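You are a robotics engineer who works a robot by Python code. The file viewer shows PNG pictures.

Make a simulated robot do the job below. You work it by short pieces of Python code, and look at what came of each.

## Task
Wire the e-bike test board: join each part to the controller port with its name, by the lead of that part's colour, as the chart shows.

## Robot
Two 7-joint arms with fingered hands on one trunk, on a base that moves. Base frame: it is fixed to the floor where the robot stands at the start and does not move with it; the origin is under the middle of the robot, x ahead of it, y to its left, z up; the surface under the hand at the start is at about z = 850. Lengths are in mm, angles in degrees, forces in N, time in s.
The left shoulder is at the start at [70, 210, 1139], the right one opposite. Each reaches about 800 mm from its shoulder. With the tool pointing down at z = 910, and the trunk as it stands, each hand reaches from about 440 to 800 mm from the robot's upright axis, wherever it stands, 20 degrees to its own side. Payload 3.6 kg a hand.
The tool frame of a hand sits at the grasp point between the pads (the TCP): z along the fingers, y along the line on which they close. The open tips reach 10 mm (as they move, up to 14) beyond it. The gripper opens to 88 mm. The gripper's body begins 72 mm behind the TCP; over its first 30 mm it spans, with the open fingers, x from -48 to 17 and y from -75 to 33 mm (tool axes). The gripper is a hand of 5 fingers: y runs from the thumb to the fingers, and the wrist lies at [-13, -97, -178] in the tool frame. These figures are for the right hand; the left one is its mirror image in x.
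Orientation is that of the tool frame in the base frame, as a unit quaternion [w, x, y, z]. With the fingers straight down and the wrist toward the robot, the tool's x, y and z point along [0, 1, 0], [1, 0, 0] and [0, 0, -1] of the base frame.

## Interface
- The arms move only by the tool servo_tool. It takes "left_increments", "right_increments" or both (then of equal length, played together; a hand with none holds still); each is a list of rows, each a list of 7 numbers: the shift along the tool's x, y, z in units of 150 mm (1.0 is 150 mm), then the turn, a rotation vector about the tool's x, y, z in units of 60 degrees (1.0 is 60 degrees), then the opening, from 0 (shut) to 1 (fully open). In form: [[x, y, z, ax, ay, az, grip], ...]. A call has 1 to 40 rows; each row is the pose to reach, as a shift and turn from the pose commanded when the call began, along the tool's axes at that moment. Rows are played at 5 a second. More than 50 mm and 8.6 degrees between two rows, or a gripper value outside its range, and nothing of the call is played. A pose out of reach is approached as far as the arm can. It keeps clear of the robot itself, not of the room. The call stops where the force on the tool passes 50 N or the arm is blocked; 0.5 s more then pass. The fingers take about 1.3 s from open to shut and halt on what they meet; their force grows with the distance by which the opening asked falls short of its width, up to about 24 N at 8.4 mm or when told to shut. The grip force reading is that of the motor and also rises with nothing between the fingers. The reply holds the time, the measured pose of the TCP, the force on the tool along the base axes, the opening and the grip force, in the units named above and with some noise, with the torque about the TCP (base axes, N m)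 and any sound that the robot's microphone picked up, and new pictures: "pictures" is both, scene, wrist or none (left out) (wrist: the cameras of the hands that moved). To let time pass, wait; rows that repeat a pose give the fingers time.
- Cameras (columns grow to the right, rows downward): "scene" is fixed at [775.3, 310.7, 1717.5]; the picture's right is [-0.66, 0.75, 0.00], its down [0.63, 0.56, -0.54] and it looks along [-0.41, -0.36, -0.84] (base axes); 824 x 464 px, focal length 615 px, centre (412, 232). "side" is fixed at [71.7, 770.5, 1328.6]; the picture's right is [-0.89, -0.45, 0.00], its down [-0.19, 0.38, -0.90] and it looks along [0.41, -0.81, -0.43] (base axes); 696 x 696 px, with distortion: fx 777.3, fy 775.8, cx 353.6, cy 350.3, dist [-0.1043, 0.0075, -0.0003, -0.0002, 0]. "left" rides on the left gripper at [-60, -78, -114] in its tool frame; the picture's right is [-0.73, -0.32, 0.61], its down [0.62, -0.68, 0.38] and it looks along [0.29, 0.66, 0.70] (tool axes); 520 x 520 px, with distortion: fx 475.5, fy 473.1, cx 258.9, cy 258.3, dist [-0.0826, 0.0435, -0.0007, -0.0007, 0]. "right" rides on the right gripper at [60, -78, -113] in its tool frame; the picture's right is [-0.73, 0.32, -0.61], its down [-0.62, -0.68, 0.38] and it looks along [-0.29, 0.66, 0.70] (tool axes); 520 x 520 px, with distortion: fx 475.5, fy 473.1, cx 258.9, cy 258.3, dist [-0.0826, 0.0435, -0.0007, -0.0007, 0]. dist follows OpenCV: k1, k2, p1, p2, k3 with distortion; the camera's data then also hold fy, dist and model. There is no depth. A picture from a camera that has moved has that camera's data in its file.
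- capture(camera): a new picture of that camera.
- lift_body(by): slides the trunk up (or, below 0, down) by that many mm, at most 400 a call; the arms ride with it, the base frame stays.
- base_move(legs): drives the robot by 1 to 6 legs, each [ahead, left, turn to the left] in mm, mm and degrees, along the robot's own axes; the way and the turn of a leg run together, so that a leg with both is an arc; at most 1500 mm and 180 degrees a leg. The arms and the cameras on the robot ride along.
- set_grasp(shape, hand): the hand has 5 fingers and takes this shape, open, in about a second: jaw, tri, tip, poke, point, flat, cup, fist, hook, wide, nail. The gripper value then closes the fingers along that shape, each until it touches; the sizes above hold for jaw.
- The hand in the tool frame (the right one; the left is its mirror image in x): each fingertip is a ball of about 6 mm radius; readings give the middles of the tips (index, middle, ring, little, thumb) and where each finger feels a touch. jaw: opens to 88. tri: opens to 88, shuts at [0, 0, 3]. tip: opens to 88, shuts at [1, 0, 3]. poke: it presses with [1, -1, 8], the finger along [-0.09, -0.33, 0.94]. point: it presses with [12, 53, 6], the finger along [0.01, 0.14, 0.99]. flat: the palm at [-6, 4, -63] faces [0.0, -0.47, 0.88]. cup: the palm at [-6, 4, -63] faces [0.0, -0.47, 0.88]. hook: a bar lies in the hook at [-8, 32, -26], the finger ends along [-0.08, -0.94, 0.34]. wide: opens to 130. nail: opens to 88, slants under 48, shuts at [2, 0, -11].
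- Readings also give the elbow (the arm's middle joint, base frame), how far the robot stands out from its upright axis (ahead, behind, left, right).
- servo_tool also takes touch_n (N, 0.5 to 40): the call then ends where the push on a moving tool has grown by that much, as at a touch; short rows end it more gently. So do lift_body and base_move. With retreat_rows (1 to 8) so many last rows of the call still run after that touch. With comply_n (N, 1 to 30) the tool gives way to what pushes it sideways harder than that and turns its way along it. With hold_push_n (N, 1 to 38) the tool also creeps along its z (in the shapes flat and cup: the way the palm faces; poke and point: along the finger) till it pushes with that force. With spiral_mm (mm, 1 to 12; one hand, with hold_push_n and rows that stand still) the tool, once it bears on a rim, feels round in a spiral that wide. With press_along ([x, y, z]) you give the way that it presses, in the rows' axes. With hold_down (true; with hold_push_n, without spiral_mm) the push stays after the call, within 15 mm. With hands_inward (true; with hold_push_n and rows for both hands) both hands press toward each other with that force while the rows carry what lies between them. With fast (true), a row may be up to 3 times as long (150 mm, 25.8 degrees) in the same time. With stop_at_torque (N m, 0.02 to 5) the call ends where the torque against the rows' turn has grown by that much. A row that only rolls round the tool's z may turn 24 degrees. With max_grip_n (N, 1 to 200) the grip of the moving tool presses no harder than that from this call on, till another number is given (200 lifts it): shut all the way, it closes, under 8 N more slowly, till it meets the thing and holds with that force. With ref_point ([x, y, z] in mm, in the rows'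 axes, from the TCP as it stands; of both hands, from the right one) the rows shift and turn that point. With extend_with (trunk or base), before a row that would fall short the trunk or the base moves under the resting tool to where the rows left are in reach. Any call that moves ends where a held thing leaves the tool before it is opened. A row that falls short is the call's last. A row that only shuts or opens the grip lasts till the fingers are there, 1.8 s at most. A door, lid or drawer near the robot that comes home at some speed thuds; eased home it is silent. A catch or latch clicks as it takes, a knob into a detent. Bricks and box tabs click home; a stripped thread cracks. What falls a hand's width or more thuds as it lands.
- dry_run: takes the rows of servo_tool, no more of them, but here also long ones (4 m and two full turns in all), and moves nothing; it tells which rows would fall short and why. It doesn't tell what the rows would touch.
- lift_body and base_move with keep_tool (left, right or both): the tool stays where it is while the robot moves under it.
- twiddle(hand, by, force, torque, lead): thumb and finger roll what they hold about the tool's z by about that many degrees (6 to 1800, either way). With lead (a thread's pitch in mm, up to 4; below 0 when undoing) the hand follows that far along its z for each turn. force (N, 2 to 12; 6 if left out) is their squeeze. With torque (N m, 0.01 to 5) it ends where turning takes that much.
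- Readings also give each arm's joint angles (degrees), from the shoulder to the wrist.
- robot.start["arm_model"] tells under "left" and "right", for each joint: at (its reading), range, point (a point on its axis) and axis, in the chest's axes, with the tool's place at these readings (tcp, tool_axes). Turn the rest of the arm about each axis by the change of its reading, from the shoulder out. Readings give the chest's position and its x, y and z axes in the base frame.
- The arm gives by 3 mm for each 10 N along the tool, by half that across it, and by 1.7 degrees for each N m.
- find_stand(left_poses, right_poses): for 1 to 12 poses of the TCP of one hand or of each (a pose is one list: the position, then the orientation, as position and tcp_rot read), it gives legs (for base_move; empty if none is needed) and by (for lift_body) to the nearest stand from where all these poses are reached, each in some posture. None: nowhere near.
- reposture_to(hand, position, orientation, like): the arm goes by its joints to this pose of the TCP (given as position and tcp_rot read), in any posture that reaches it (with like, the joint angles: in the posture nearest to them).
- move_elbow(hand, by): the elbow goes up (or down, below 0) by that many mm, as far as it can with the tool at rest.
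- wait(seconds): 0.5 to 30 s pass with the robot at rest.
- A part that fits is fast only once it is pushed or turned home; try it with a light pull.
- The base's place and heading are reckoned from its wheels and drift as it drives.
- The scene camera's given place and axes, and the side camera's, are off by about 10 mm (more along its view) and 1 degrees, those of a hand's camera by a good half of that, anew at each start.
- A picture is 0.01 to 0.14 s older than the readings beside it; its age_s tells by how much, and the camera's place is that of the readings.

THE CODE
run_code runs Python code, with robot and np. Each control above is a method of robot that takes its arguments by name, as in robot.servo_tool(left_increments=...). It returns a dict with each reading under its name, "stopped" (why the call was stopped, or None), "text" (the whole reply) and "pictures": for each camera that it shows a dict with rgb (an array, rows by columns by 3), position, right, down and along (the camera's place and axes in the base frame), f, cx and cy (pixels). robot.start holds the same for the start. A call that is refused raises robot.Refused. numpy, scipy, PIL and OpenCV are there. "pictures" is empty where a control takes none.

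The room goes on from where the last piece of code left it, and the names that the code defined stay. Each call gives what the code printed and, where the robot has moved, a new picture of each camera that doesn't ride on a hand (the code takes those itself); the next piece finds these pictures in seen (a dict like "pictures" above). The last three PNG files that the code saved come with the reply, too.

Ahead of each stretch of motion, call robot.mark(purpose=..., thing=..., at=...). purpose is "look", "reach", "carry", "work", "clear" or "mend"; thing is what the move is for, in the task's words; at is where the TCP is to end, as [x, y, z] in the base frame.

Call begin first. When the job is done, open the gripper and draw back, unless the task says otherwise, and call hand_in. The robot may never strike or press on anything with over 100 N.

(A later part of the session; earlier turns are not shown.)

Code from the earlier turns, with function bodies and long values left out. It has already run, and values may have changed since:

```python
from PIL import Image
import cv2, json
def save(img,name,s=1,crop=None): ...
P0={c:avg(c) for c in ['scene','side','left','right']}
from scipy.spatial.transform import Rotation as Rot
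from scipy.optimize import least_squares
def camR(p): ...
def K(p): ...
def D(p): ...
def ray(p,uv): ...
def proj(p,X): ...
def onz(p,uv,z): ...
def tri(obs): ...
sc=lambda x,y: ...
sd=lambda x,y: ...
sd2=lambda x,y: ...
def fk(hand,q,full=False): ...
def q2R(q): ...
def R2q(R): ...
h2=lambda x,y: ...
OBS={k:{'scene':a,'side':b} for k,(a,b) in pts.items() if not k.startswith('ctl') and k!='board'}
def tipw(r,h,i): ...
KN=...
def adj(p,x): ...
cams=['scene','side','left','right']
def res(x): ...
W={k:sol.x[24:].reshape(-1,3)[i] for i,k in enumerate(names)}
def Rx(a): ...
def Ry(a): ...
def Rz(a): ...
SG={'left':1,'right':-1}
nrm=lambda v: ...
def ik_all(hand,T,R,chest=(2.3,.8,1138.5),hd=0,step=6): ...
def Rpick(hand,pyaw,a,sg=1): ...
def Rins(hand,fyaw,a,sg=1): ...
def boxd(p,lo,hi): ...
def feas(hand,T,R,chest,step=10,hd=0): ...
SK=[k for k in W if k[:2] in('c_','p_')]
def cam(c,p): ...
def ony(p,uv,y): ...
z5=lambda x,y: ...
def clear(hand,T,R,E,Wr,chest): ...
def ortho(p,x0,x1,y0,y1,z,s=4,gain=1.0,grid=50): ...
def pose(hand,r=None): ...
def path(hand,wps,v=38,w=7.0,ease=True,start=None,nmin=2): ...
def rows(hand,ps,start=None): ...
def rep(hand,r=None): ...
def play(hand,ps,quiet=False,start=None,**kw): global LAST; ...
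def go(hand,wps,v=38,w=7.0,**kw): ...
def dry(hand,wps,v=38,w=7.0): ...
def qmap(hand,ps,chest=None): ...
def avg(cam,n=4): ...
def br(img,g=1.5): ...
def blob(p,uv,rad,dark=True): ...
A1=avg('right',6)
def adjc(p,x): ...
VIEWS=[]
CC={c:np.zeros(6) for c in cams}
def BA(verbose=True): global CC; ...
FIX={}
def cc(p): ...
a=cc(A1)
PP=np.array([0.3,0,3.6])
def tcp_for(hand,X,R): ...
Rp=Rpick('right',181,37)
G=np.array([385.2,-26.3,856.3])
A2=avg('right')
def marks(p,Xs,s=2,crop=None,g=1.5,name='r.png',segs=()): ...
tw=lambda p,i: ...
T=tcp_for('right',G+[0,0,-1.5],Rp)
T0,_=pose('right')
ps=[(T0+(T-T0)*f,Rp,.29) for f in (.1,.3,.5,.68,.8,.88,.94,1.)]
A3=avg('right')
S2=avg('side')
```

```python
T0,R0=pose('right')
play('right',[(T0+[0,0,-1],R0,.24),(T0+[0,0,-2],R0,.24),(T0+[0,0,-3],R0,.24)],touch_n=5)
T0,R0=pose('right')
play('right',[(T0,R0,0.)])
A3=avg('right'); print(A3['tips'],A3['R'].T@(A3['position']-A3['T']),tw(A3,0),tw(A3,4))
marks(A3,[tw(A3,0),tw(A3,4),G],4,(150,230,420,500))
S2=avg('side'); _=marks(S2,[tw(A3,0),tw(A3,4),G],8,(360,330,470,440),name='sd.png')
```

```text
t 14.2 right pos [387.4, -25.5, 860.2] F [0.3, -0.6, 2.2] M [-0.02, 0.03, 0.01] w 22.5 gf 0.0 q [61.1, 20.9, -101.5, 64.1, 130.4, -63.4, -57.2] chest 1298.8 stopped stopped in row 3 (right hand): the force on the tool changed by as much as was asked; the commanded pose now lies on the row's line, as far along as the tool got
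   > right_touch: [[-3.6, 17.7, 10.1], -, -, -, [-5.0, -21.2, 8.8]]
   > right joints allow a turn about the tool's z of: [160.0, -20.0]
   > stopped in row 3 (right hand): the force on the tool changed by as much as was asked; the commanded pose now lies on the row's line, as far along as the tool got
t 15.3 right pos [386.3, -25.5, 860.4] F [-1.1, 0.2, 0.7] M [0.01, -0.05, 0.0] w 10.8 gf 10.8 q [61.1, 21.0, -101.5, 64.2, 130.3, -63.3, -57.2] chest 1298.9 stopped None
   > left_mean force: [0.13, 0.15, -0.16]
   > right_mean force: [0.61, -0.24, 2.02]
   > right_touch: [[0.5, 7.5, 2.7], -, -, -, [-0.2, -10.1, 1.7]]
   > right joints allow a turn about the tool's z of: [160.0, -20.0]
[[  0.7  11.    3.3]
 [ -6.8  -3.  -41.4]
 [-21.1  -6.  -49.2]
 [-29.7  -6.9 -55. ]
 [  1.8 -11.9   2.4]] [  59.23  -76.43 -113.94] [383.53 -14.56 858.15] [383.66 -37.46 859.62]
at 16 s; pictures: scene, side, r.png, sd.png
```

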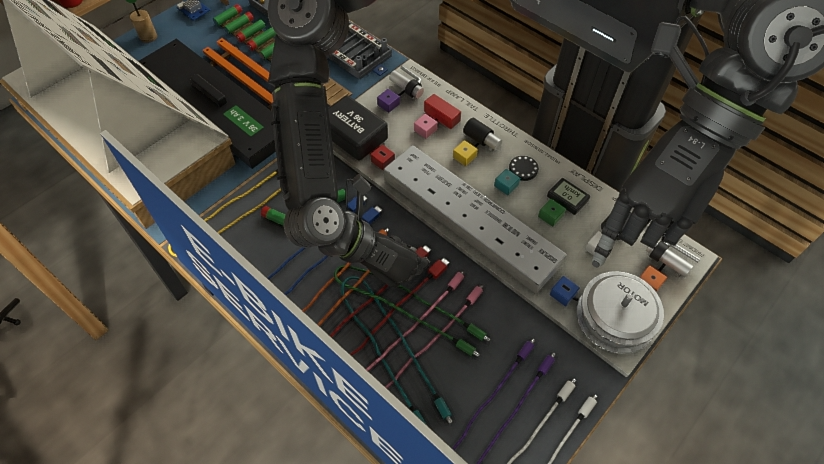

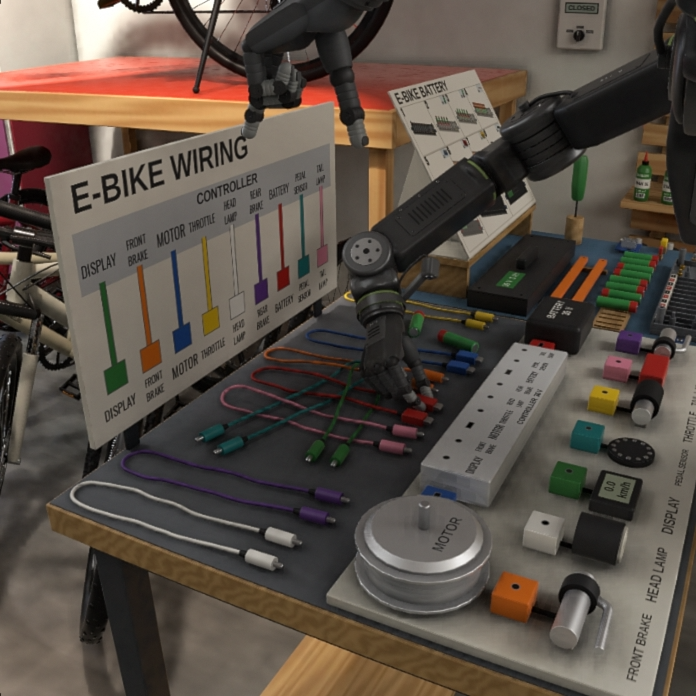

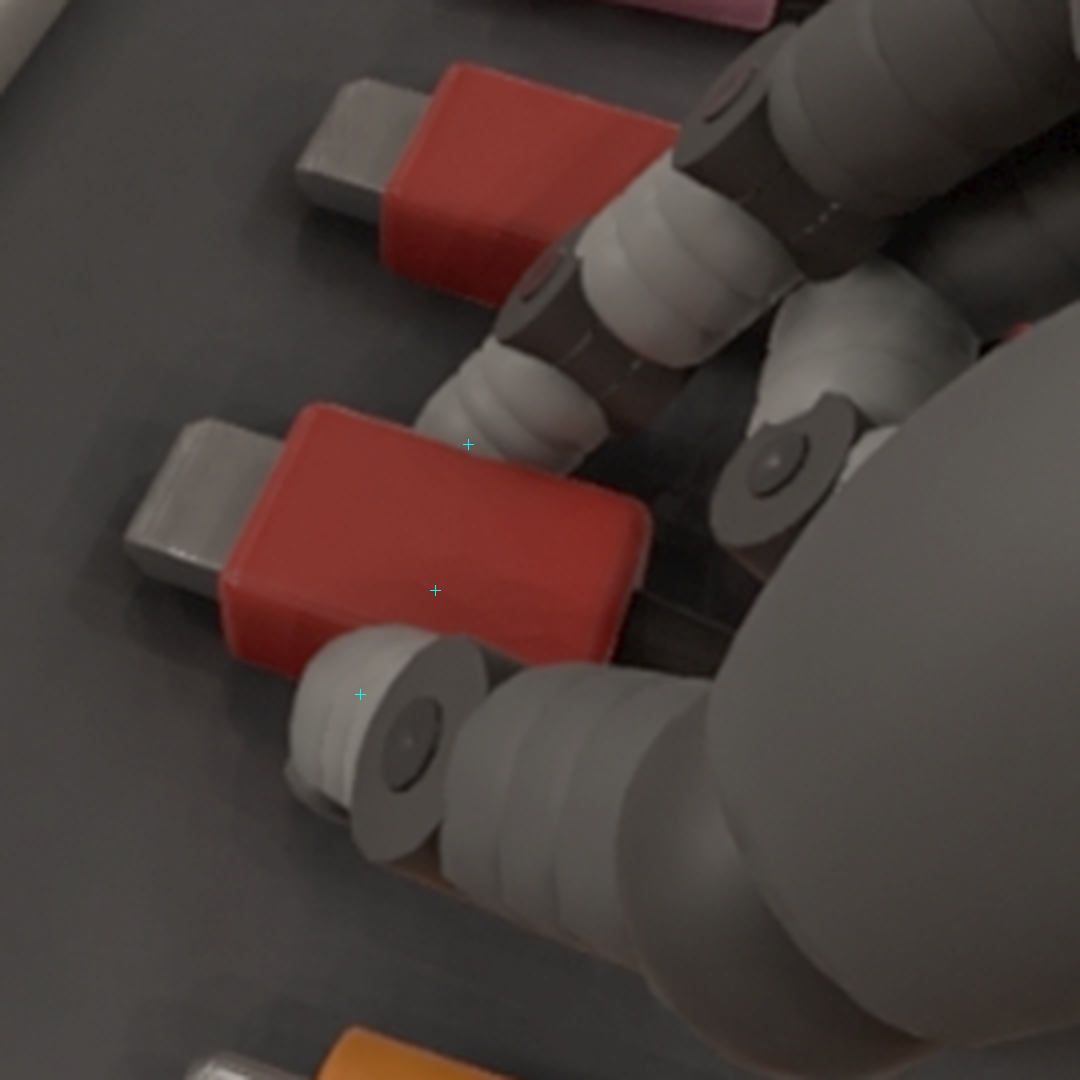

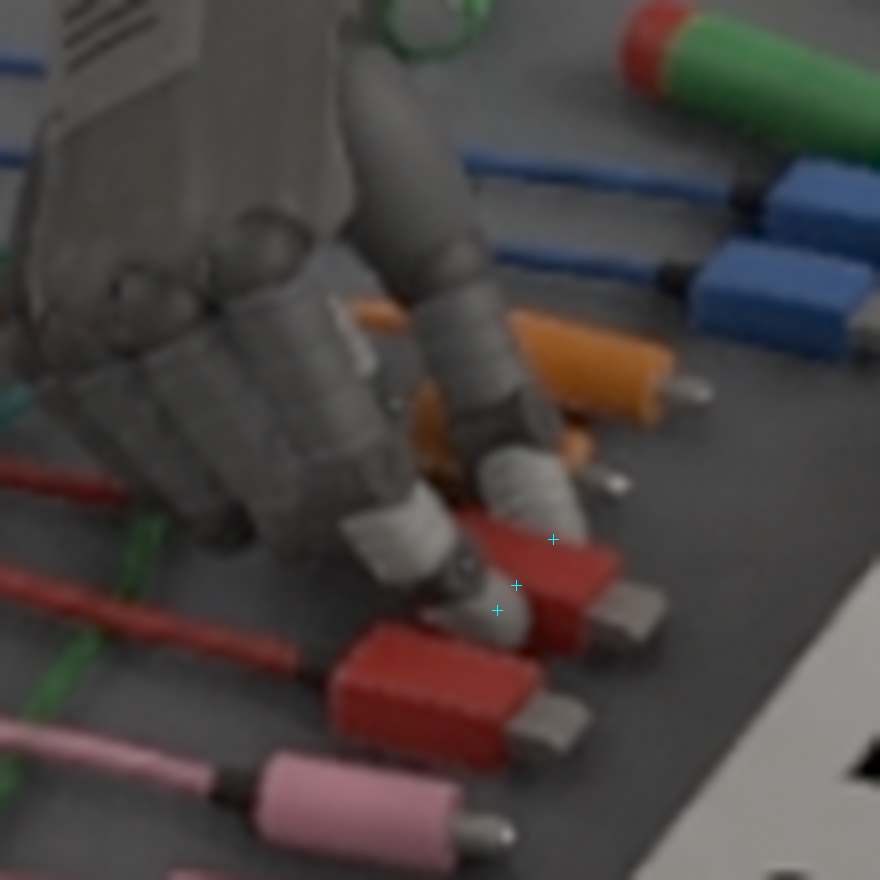

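```python
PP=np.array([0.3,0,2.8])
def slerp(A,B,f): return A@Rot.from_rotvec(Rot.from_matrix(A.T@B).as_rotvec()*f).as_matrix()
T0,R0=pose('right'); Ri=Rins('right',0,37)
Tg=tcp_for('right',W['c_red']+[0,0,24+14],Ri)
wps=[(T0+[-2,0,22],R0,0),(np.array([345,-52,935]),slerp(R0,Ri,.35),0),(Tg+[6,0,10],slerp(R0,Ri,.9),0),(Tg,Ri,0)]
d=dry('right',wps,v=22,w=6)
if 'short' not in d['text']:
    robot.mark(purpose='carry',thing='red lead, first plug to the BATTERY port',at=list(W['c_red']+[0,0,17]))
    go('right',wps,v=22,w=6)
    A4=avg('right'); print(A4['tips'],A4['R'].T@(A4['position']-A4['T']))
    marks(A4,[tw(A4,0),tw(A4,4)]+[W[k] for k in SK])
    S2=avg('side'); _=marks(S2,[tw(A4,0),tw(A4,4),W['c_red']],8,(440,290,580,420),name='sd.png')
```

```text
18 rows: every row is in reach
right fingertips at the last pose, as now bent (base frame): [[295.0, -69.0, 932.0], [260.0, -84.0, 968.0], [264.0, -87.0, 983.0], [265.0, -88.0, 993.0], [295.0, -95.0, 933.0]]
t 20.0 right pos [292.7, -80.3, 935.3] F [-0.4, -0.5, -0.4] M [-0.03, -0.02, -0.02] w 12.0 gf 10.8 q [34.7, 58.5, -106.6, 139.4, -42.6, -49.8, 16.8] chest 1297.5 stopped None
   > right_touch: [[0.8, 8.7, 2.4], -, -, -, [2.1, -9.9, 2.8]]
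   > right joints allow a turn about the tool's z of: [160.0, -140.0]
[[  1.   10.7   4.2]
 [ -7.   -1.  -49. ]
 [-21.1  -3.1 -56.1]
 [-30.4  -3.5 -59.2]
 [  2.5 -14.4   1.8]] [  59.49  -77.84 -115.02]
at 21 s; pictures: scene, side, r.png, sd.png
```

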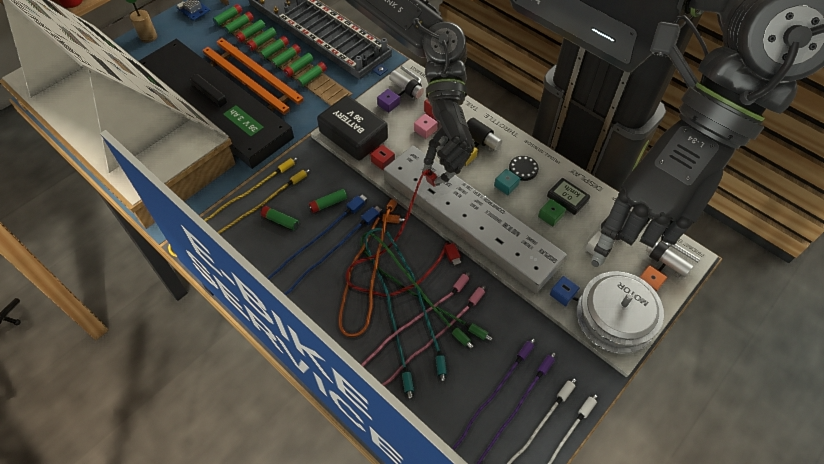

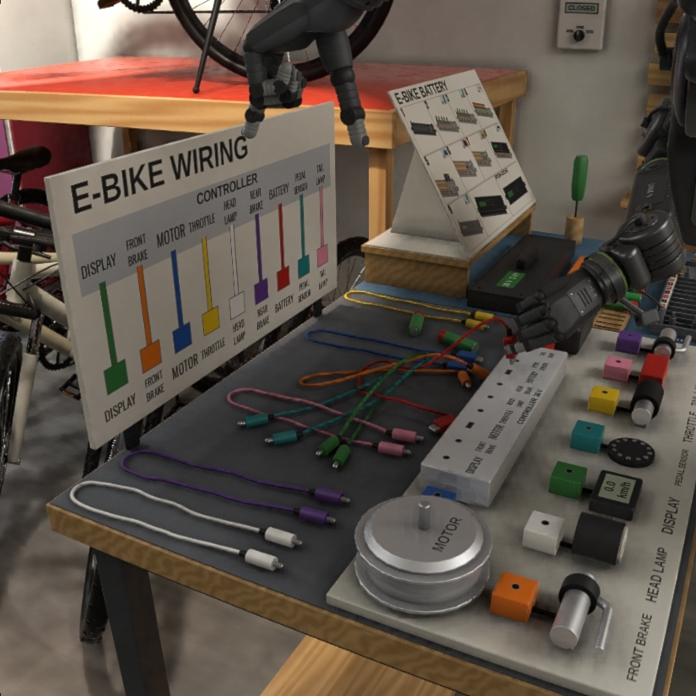

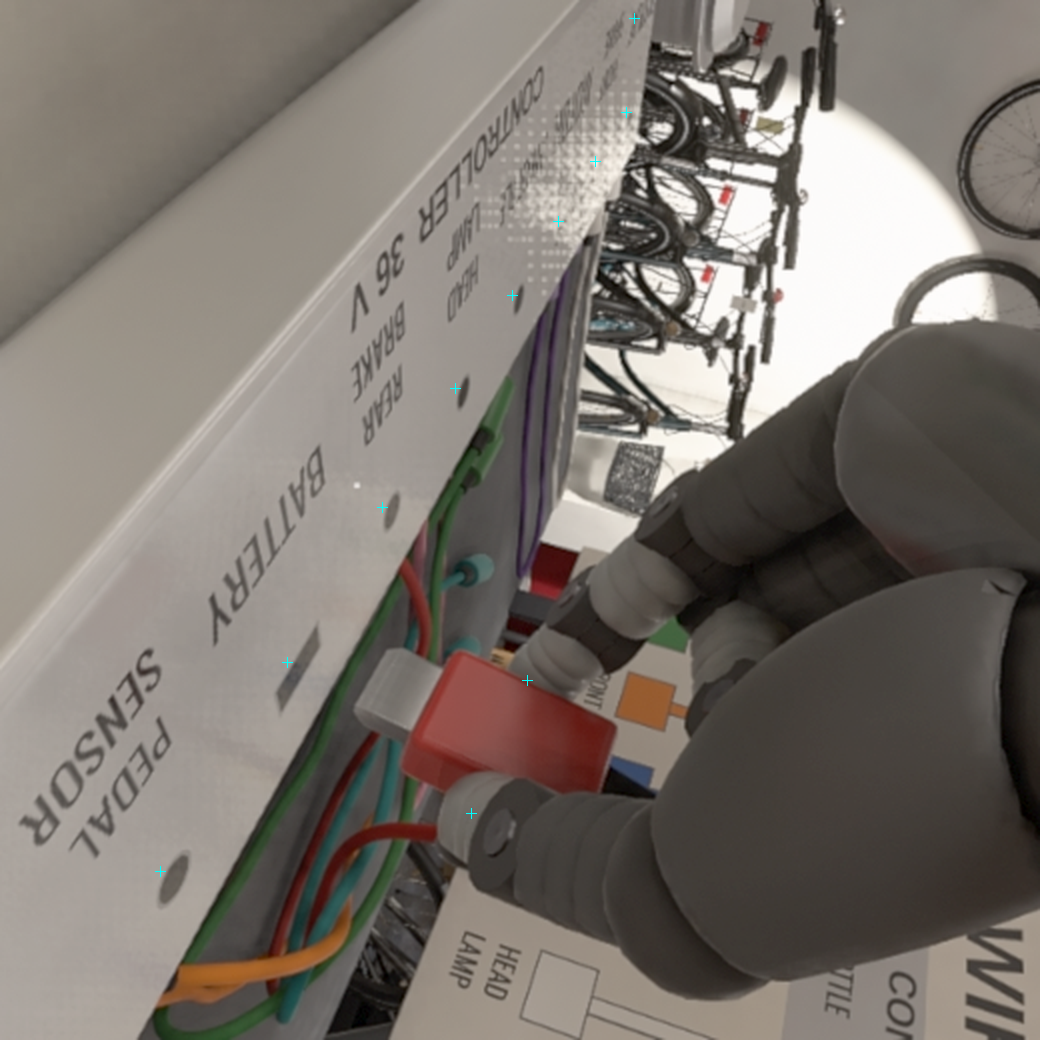

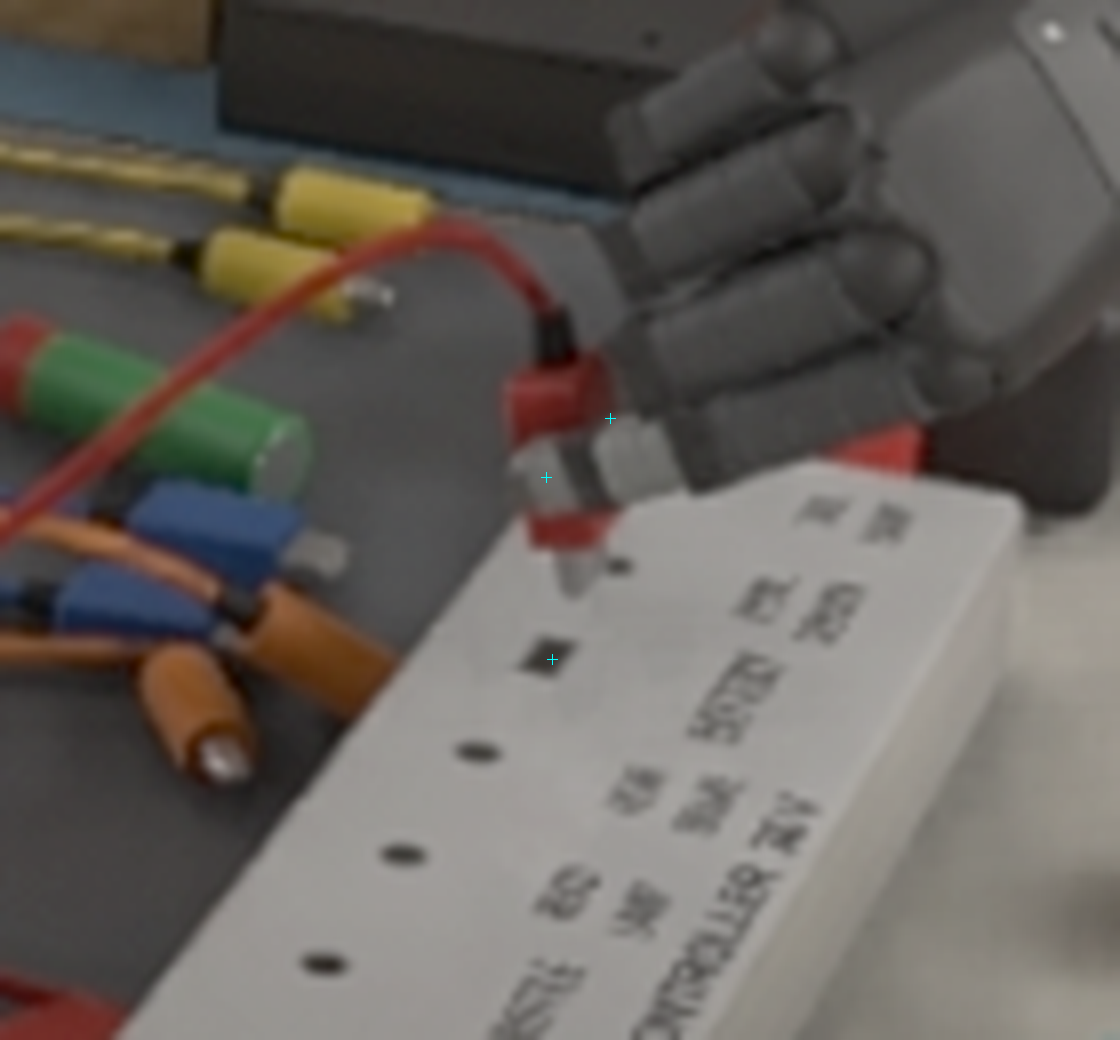

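```python
def zoom(p,crop,s,name,g=1.3,grid=20):
    im=br(p['rgb'],g)[crop[1]:crop[3],crop[0]:crop[2]]
    im=np.array(Image.fromarray(im).resize((int(im.shape[1]*s),int(im.shape[0]*s)),Image.LANCZOS)); Image.fromarray(im).save(name)
    return lambda x,y:(crop[0]+(x+.5)/s-.5,crop[1]+(y+.5)/s-.5)
za=zoom(A4,(60,220,340,480),5,'r.png')
zs=zoom(S2,(490,320,540,385),16,'sd.png')
Sc2=avg('scene'); zc=zoom(Sc2,(310,140,530,410),5,'s.png')
```

```text
at 24 s; pictures: r.png, sd.png, s.png
```

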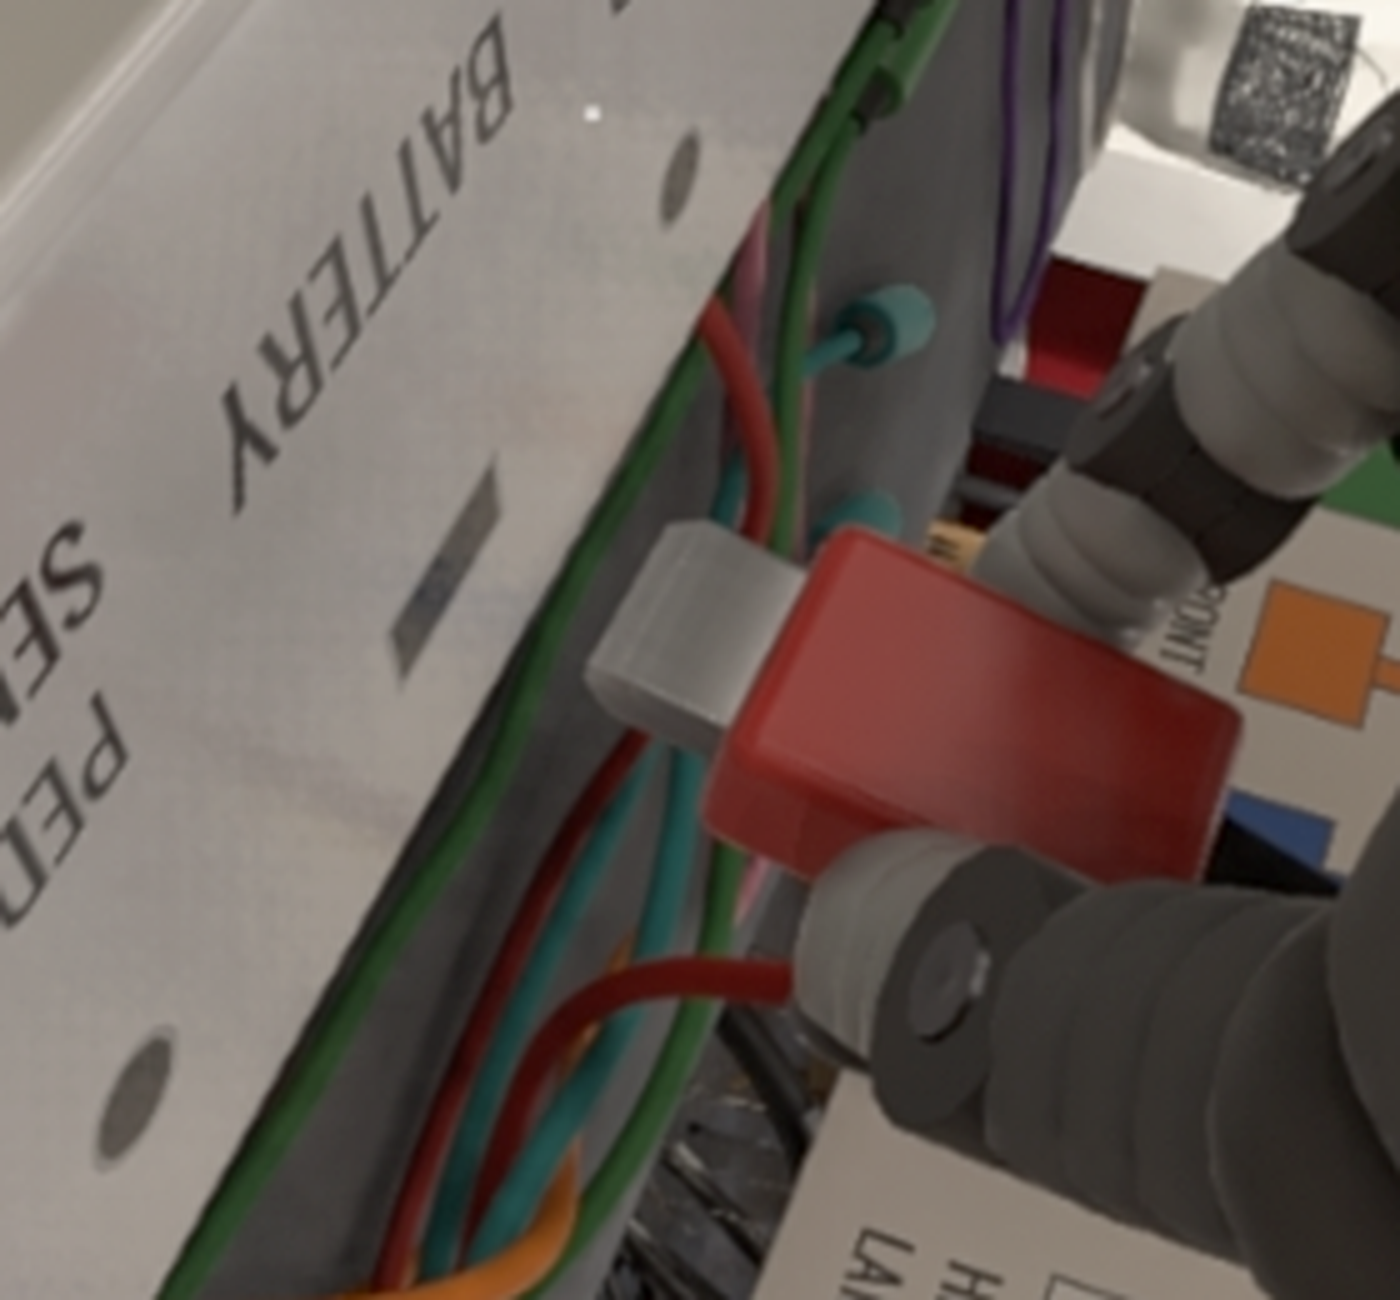

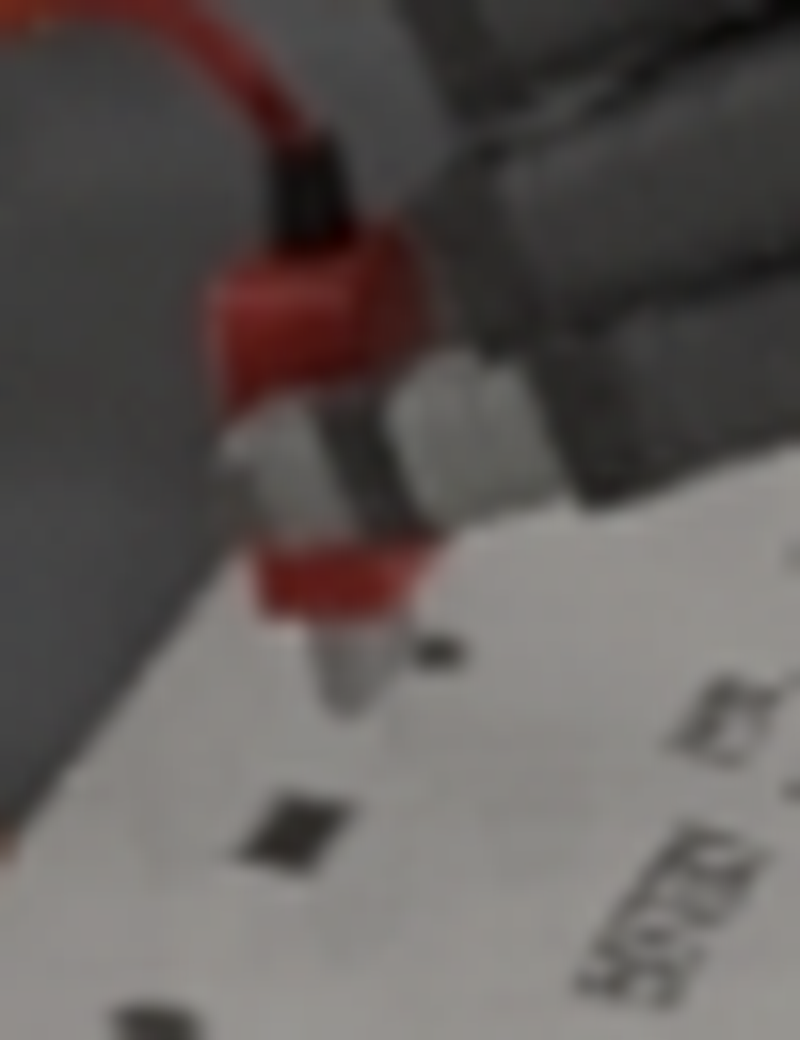

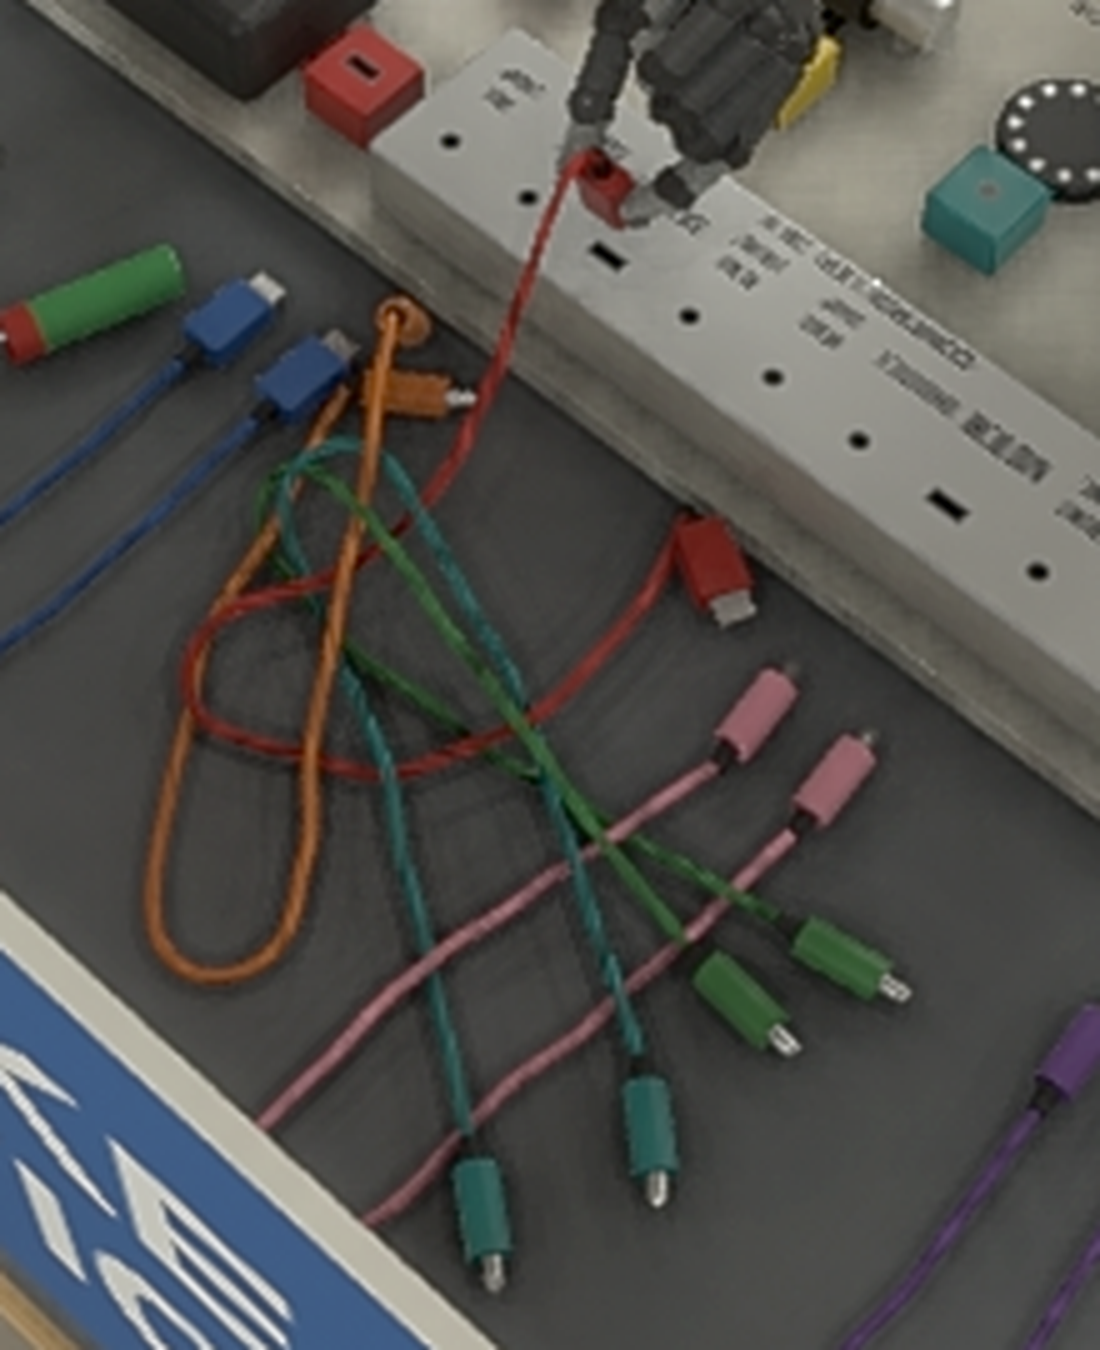

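```python
A4['obs']={'c_red':za(446,575),'c_purple':za(680,180),'c_teal':za(135,1097),'c_white':h2(463,392),'c_yellow':h2(518,299)}; A4['sig']=.5; VIEWS.append(A4)
A2['obs']={k:blob(A2,proj(cc(A2),W[k]),rad) for k,rad in [('c_green',9),('c_orange',10),('c_blue',17),('c_yellow',12),('c_white',14)]}
A2['obs'].update({'p_blue':h2(456,59),'p_white':h2(158,13)}); A2['sig']=.5; VIEWS.append(A2)
import inspect
def BA(verbose=True):
    global CC
    names=sorted({k for v in VIEWS for k in v['obs']}); ix={k:i for i,k in enumerate(names)}; nv=len(VIEWS)
    g=lambda f:[ix[k] for k in names if f(k)]
    gc=g(lambda k:k.startswith('c_')); gp=g(lambda k:k.startswith('p_')); gl=g(lambda k:k[:2] in('or','pi','gr','pu','wh','te'))
    def res(x):
        X=x[24+6*nv:].reshape(-1,3); r=[]
        for i,c in enumerate(cams):
            s=1 if i<2 else .55
            r+=list(x[6*i:6*i+3]/(np.array([7,7,14])*s))+list(x[6*i+3:6*i+6]/(.7*s))
        for j,v in enumerate(VIEWS):
            i=cams.index(v['cam']); e=x[24+6*j:30+6*j]; r+=list(e[:3]/(.6 if i>1 else .01))+list(e[3:]/(.12 if i>1 else .001))
            c=adjc(v,x[6*i:6*i+6]+e)
            if v['obs']: r+=list(((proj(c,X[[ix[k] for k in v['obs']]])-np.array(list(v['obs'].values())))/v['sig']).ravel())
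            for Xk,uv,s in v.get('known',[]): r+=list((proj(c,Xk)-uv)/s)
        for gg in(gc,gp): r+=list((X[gg,2]-X[gg,2].mean())/.1)
        r+=list((X[gl,2]-856.5)/.5)
        return np.array(r)
    sol=least_squares(res,np.r_[np.concatenate([CC[c] for c in cams]),np.zeros(6*nv),np.array([W[k] for k in names]).ravel()],loss='soft_l1')
    CC={c:sol.x[6*i:6*i+6] for i,c in enumerate(cams)}
    for j,v in enumerate(VIEWS): v['e']=sol.x[24+6*j:30+6*j]
    for k in names: W[k]=sol.x[24+6*nv:].reshape(-1,3)[ix[k]]
    if verbose:
        print('cost',sol.cost); print(CC); print([v['e'] for v in VIEWS[4:]])
        print({k:W[k] for k in names if k[:2] in('c_','p_')})
BA()
def cc(p): return adjc(p,CC[p['cam']]+p.get('e',0))
def sdf(P,flat,part):
    # plug frame: origin at body middle, z toward the pin, y the wide way
    if flat:
        c,h,rr=((0,0,0),(6.5,9,14.25),1.5) if part=='b' else ((0,0,17),(2.5,5.75,6.75),1.8)
        q=np.abs(P-c)-(np.array(h)-rr); return np.linalg.norm(np.maximum(q,0),axis=-1)+np.minimum(q.max(-1),0)-rr
    rho=np.hypot(P[...,0],P[...,1]); c,r0,h,rr=(0,6.5,14.4,.8) if part=='b' else (17,2.9,7,2.3)
    q=np.stack([rho-(r0-rr),np.abs(P[...,2]-c)-(h-rr)],-1); return np.linalg.norm(np.maximum(q,0),axis=-1)+np.minimum(q.max(-1),0)-rr
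def fitplug(obs,X0,R0,flat,sx=(3,1,3),sr=(3,15,3)):
    """obs: (picture, part, pixel list)"""
    rs=[]
    for p,part,uvs in obs:
        q=cc(p)
        for uv in uvs:
            o,d=ray(q,uv); t=(X0-o)@d; rs.append((o+np.outer(t+np.linspace(-30,30,241),d),part,max(.15,.45*t/p['f'])))
    def res(x):
        R=R0@Rot.from_rotvec(np.radians(x[3:])).as_matrix(); X=X0+R0@x[:3]
        return np.r_[[sdf((P-X)@R,flat,part).min()/s for P,part,s in rs],x[:3]/sx,x[3:]/sr]
    s=least_squares(res,np.zeros(6),loss='soft_l1',diff_step=None); x=s.x
    R=R0@Rot.from_rotvec(np.radians(x[3:])).as_matrix(); X=X0+R0@x[:3]
    print('fit',x,'res',np.round(s.fun[:-6],1)); return X,R
def plug0(hand,T,R,a):
    """expected plug frame in the hand"""
    a=np.radians(a); z=R@np.array([-SG[hand]*np.cos(a),0,np.sin(a)]); y=R[:,1]
    return T+R@(PP*[-SG[hand],1,1]),np.c_[np.cross(y,z),y,z]
X0,R0=plug0('right',A4['T'],A4['R'],37)
Z=lambda f,l:[f(*x) for x in l]
ob=[(A4,'b',Z(za,[(900,540),(1000,590),(1200,690),(850,523),(820,548),(703,800),(740,845),(790,872),(1240,735),(1205,860)])),
 (A4,'p',Z(za,[(800,570),(750,542),(700,520),(665,533),(625,600),(587,672),(605,700),(660,730),(705,750)])),
 (S2,'b',Z(zs,[(205,300),(222,410),(250,580),(290,618),(420,260),(450,540)])),(S2,'p',Z(zs,[(308,650),(345,720),(400,660)]))]
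X,Rq=fitplug(ob[:2],X0,R0,True); print(X,Rq[:,2],Rq[:,1],X+23.75*Rq[:,2],W['c_red'])
X,Rq=fitplug(ob,X0,R0,True); print(X,Rq[:,2],Rq[:,1],X+23.75*Rq[:,2],W['c_red'])
```

```text
cost 29.81271498587176
{'scene': array([ 0.13, -5.79, -4.09,  0.09,  0.26,  1.1 ]), 'side': array([ -2.7 ,  -6.47, -10.14,   0.02,   0.54,   0.06]), 'left': array([ 1.27, -4.46, -4.17, -0.28, -1.01, -0.31]), 'right': array([-2.83, -5.04,  9.62,  0.41,  0.11, -0.11])}
[array([ 0.21, -0.03, -0.02,  0.03, -0.01,  0.04]), array([-0.7 , -0.51, -0.15, -0.02,  0.01, -0.09]), array([ 0.33,  0.27,  0.18, -0.  ,  0.  ,  0.01])]
{'c_blue': array([294.41,  64.23, 896.52]), 'c_green': array([294.4 , 136.47, 896.54]), 'c_orange': array([294.35, 100.47, 896.54]), 'c_pink': array([ 294.51, -152.55,  896.53]), 'c_purple': array([294.43, -44.19, 896.56]), 'c_red': array([294.59, -80.4 , 896.55]), 'c_teal': array([ 294.37, -116.24,  896.54]), 'c_white': array([294.43,  -7.92, 896.52]), 'c_yellow': array([294.46,  28.18, 896.5 ]), 'p_blue': array([284.22, 187.82, 885.17]), 'p_green': array([177.24,  87.35, 885.15]), 'p_orange': array([176.75, 277.92, 885.15]), 'p_pink': array([ 177.29, -198.56,  885.15]), 'p_purple': array([ 177.1 , -293.7 ,  885.15]), 'p_red': array([ 284.08, -204.35,  885.15]), 'p_teal': array([177.17,  -7.93, 885.15]), 'p_white': array([177.13, 182.49, 885.14]), 'p_yellow': array([ 177.12, -103.03,  885.15])}
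fit [-1.13 -1.06  1.39 -5.42  8.11 -8.92] res [ 1.1  0.6 -0.5 -0.9 -0.6 -0.7 -0.2  0.3 -7.3 -0.6  3.1  4.3  3.3 -0.2 -0.9  1.4  1.5  2.2  1.2]
[295.9  -81.34 931.98] [-0.15  0.09 -0.99] [-0.15  0.98  0.11] [292.44 -79.25 908.58] [294.59 -80.4  896.55]
fit [-0.74 -1.36  1.11 -4.58 10.98 -8.47] res [ 0.3  0.3  0.2 -0.8  1.3 -0.8 -0.7 -0.3 -8.5 -3.7  2.4  3.4  2.3 -0.8 -1.   1.3  1.7  2.3  1.2  2.   1.1 -0.6 -1.   0.2  0.9  0.5 -0.7  0.7]
[295.51 -81.64 932.26] [-0.19  0.07 -0.98] [-0.14  0.99  0.1 ] [290.92 -79.98 909.02] [294.59 -80.4  896.55]
at 24 s; pictures: none, as the robot has not moved
```

```python
DF=np.array([6.5,9,14.25,1.5,2.5,5.75,23.75,1.8]); DR=np.array([6.5,14.4,.8,2.9,24,2.3])
def sdf(P,flat,part,d=None):
    if flat:
        d=DF if d is None else d
        c,h,rr=((0,0,0),d[:3],d[3]) if part=='b' else ((0,0,d[6]-7),(d[4],d[5],7),d[7])
        q=np.abs(P-c)-(np.array(h)-rr); return np.linalg.norm(np.maximum(q,0),axis=-1)+np.minimum(q.max(-1),0)-rr
    d=DR if d is None else d
    rho=np.hypot(P[...,0],P[...,1]); c,r0,h,rr=(0,d[0],d[1],d[2]) if part=='b' else (d[4]-7,d[3],7,d[5])
    q=np.stack([rho-(r0-rr),np.abs(P[...,2]-c)-(h-rr)],-1); return np.linalg.norm(np.maximum(q,0),axis=-1)+np.minimum(q.max(-1),0)-rr
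def mkrays(obs,X0):
    rs=[]
    for p,part,uvs in obs:
        q=cc(p)
        for uv in uvs:
            o,d=ray(q,uv); t=(X0-o)@d; rs.append((o+np.outer(t+np.linspace(-30,30,301),d),part,max(.15,.45*t/p['f'])))
    return rs
z3=lambda x,y:(150+(x+.5)/4-.5,230+(y+.5)/4-.5)
ob3=[(A3,'b',Z(z3,[(318,403),(380,418),(500,455),(600,488),(645,505),(652,530),(612,655),(300,413),(222,590),(227,650),(290,675)])),(A3,'p',Z(z3,[(280,441),(210,418),(185,428),(128,535),(140,562),(220,597)]))]
z1=lambda x,y:(170+(x+.5)/5-.5,260+(y+.5)/5-.5)
ob1=[(A1,'b',Z(z1,[(320,569),(440,602),(562,641),(573,662),(524,832),(470,826),(270,768),(252,715),(300,590)])),(A1,'p',Z(z1,[(290,596),(235,580),(213,592),(178,675),(200,695),(245,715)]))]
Rl=np.c_[[0,0,1.],[0,1,0],[-1,0,0]]
sets=[(mkrays(ob,X0),X0,R0,(3,1,3),(5,15,5)),(mkrays(ob3,G),G+[0,0,.2],Rl,(.6,2,3),(5,1,1)),(mkrays(ob1,W['red2']),np.array([382.5,9,856.5]),Rl,(.6,2,3),(5,.5,.5))]
def res(x):
    r=list((x[:8]-DF)/[1.5,1.5,1.5,1,1,1,1.5,1])
    for i,(rs,Xa,Ra,sx,sr) in enumerate(sets):
        e=x[8+6*i:14+6*i]; R=Ra@Rot.from_rotvec(np.radians(e[3:])).as_matrix(); X=Xa+Ra@e[:3]
        r+=[sdf((P-X)@R,True,part,x[:8]).min()/s for P,part,s in rs]+list(e[:3]/sx)+list(e[3:]/sr)
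    return np.array(r)
s=least_squares(res,np.r_[DF,np.zeros(18)],loss='soft_l1'); print(s.x[:8],s.x[8:].reshape(3,6),np.round(s.fun,1))
DF=s.x[:8].copy()
X,Rq=fitplug(ob,X0,R0,True,sr=(5,15,5)); print(X,Rq[:,2],Rq[:,1],X+DF[6]*Rq[:,2],W['c_red'])
```

```text
[ 5.94  9.21 14.05  2.18  2.27  6.64 23.09  2.31] [[-0.73 -0.97  1.6  -2.12 13.27  0.5 ]
 [-0.18  0.94  0.6   0.58 -0.01  0.02]
 [ 0.07  0.21  0.53  0.81 -0.05  0.02]] [-0.4  0.1 -0.1  0.7 -0.2  0.9 -0.4  0.5  0.4  0.2 -0.4  0.3  0.2 -2.2 -0.1  0.6 -1.6  1.4 -0.7  0.5  0.2  0.2  0.1  1.3 -0.1  0.4 -0.5  0.7 -0.1 -0.8 -1.6
  0.7 -0.1  0.5 -0.8 -1.3 -0.2 -1.   0.5 -0.4  0.9  0.1 -0.8 -0.4  0.4 -0.1  0.7  0.1 -1.7  0.3 -0.1  1.9 -0.3  0.3  0.4 -0.6 -0.3 -1.1  1.4 -0.3  0.5  0.2
  0.1 -0.   0.  -0.8 -0.2 -0.3  0.1  0.6 -2.2  0.9  0.6  0.4  0.2 -0.2 -0.   0.1 -2.1 -0.1  0.1  0.1  0.2  0.2 -0.1  0. ]
fit [-0.66 -1.    1.59 -2.17 13.18  0.6 ] res [ 0.4  0.2 -0.4  0.3  0.2 -2.2 -0.1  0.6 -1.7  1.4 -0.7  0.5  0.2  0.2  0.1  1.3 -0.1  0.4 -0.5  0.8  0.  -0.7 -1.5  0.5 -0.2  0.5 -0.8 -1.4]
[295.43 -81.28 931.79] [-0.23  0.04 -0.97] [0.01 1.   0.04] [290.22 -80.28 909.31] [294.59 -80.4  896.55]
at 24 s; pictures: none, as the robot has not moved
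```

```python
def align(hand,X,Rq,tipL,hole,dz,keep=0.,yaw=0.):
    """hand pose that stands the plug upright (leaving keep degrees of lean) with its tip dz over the hole"""
    T,R=pose(hand); ax=np.cross(Rq[:,2],[0,0,-1.]); ang=np.degrees(np.arcsin(np.linalg.norm(ax)))
    dR=Rz(np.radians(yaw))@Rot.from_rotvec(nrm(ax)*np.radians(max(0,ang-keep))).as_matrix(); tip=X+tipL*Rq[:,2]
    return np.array(hole)+[0,0,dz]+dR@(T-tip),dR@R,dR
T1,R1,dR=align('right',X,Rq,DF[6],W['c_red'],3,keep=3); print(T1,R1)
go('right',[(T1,R1,0)],v=6,w=3)
A5=avg('right');S5=avg('side')
X5=pose('right')[0]+dR@(X-A4['T']); R5=dR@Rq
def boxsegs(X,R,flat=True):
    out=[]
    for c,h in([((0,0,0),DF[:3]),((0,0,DF[6]-4.5),(DF[4],DF[5],4.5))] if flat else [((0,0,0),(DR[0],0,DR[1])),((0,0,0),(0,DR[0],DR[1])),((0,0,DR[4]-5),(0,0,5))]):
        cs=[X+R@(np.array(c)+np.array(h)*[i,j,k]) for i in(-1,1) for j in(-1,1) for k in(-1,1)]
        out+=[(cs[a],cs[a^b]) for a in range(8) for b in(1,2,4) if a<a^b]
    return out
marks(A5,[W[k] for k in SK],5,(60,220,340,480),g=1.3,segs=boxsegs(X5,R5))
_=marks(S5,[W['c_red']],16,(490,320,540,385),g=1.3,name='sd.png',segs=boxsegs(X5,R5))
```

```text
[292.48 -79.55 925.56] [[-0.45 -0.    0.89]
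 [-0.03  1.   -0.01]
 [-0.89 -0.03 -0.45]]
t 25.6 right pos [292.8, -79.6, 924.9] F [-0.7, -0.6, -0.9] M [0.01, 0.05, 0.03] w 12.1 gf 10.5 q [30.1, 55.5, -108.1, 133.4, -58.6, -53.6, 19.2] chest 1298.9 stopped None
   > right_touch: [[0.4, 8.1, 2.8], -, -, -, [2.1, -9.7, 3.3]]
   > right joints allow a turn about the tool's z of: [170.0, -60.0]
at 26 s; pictures: scene, side, r.png, sd.png
```

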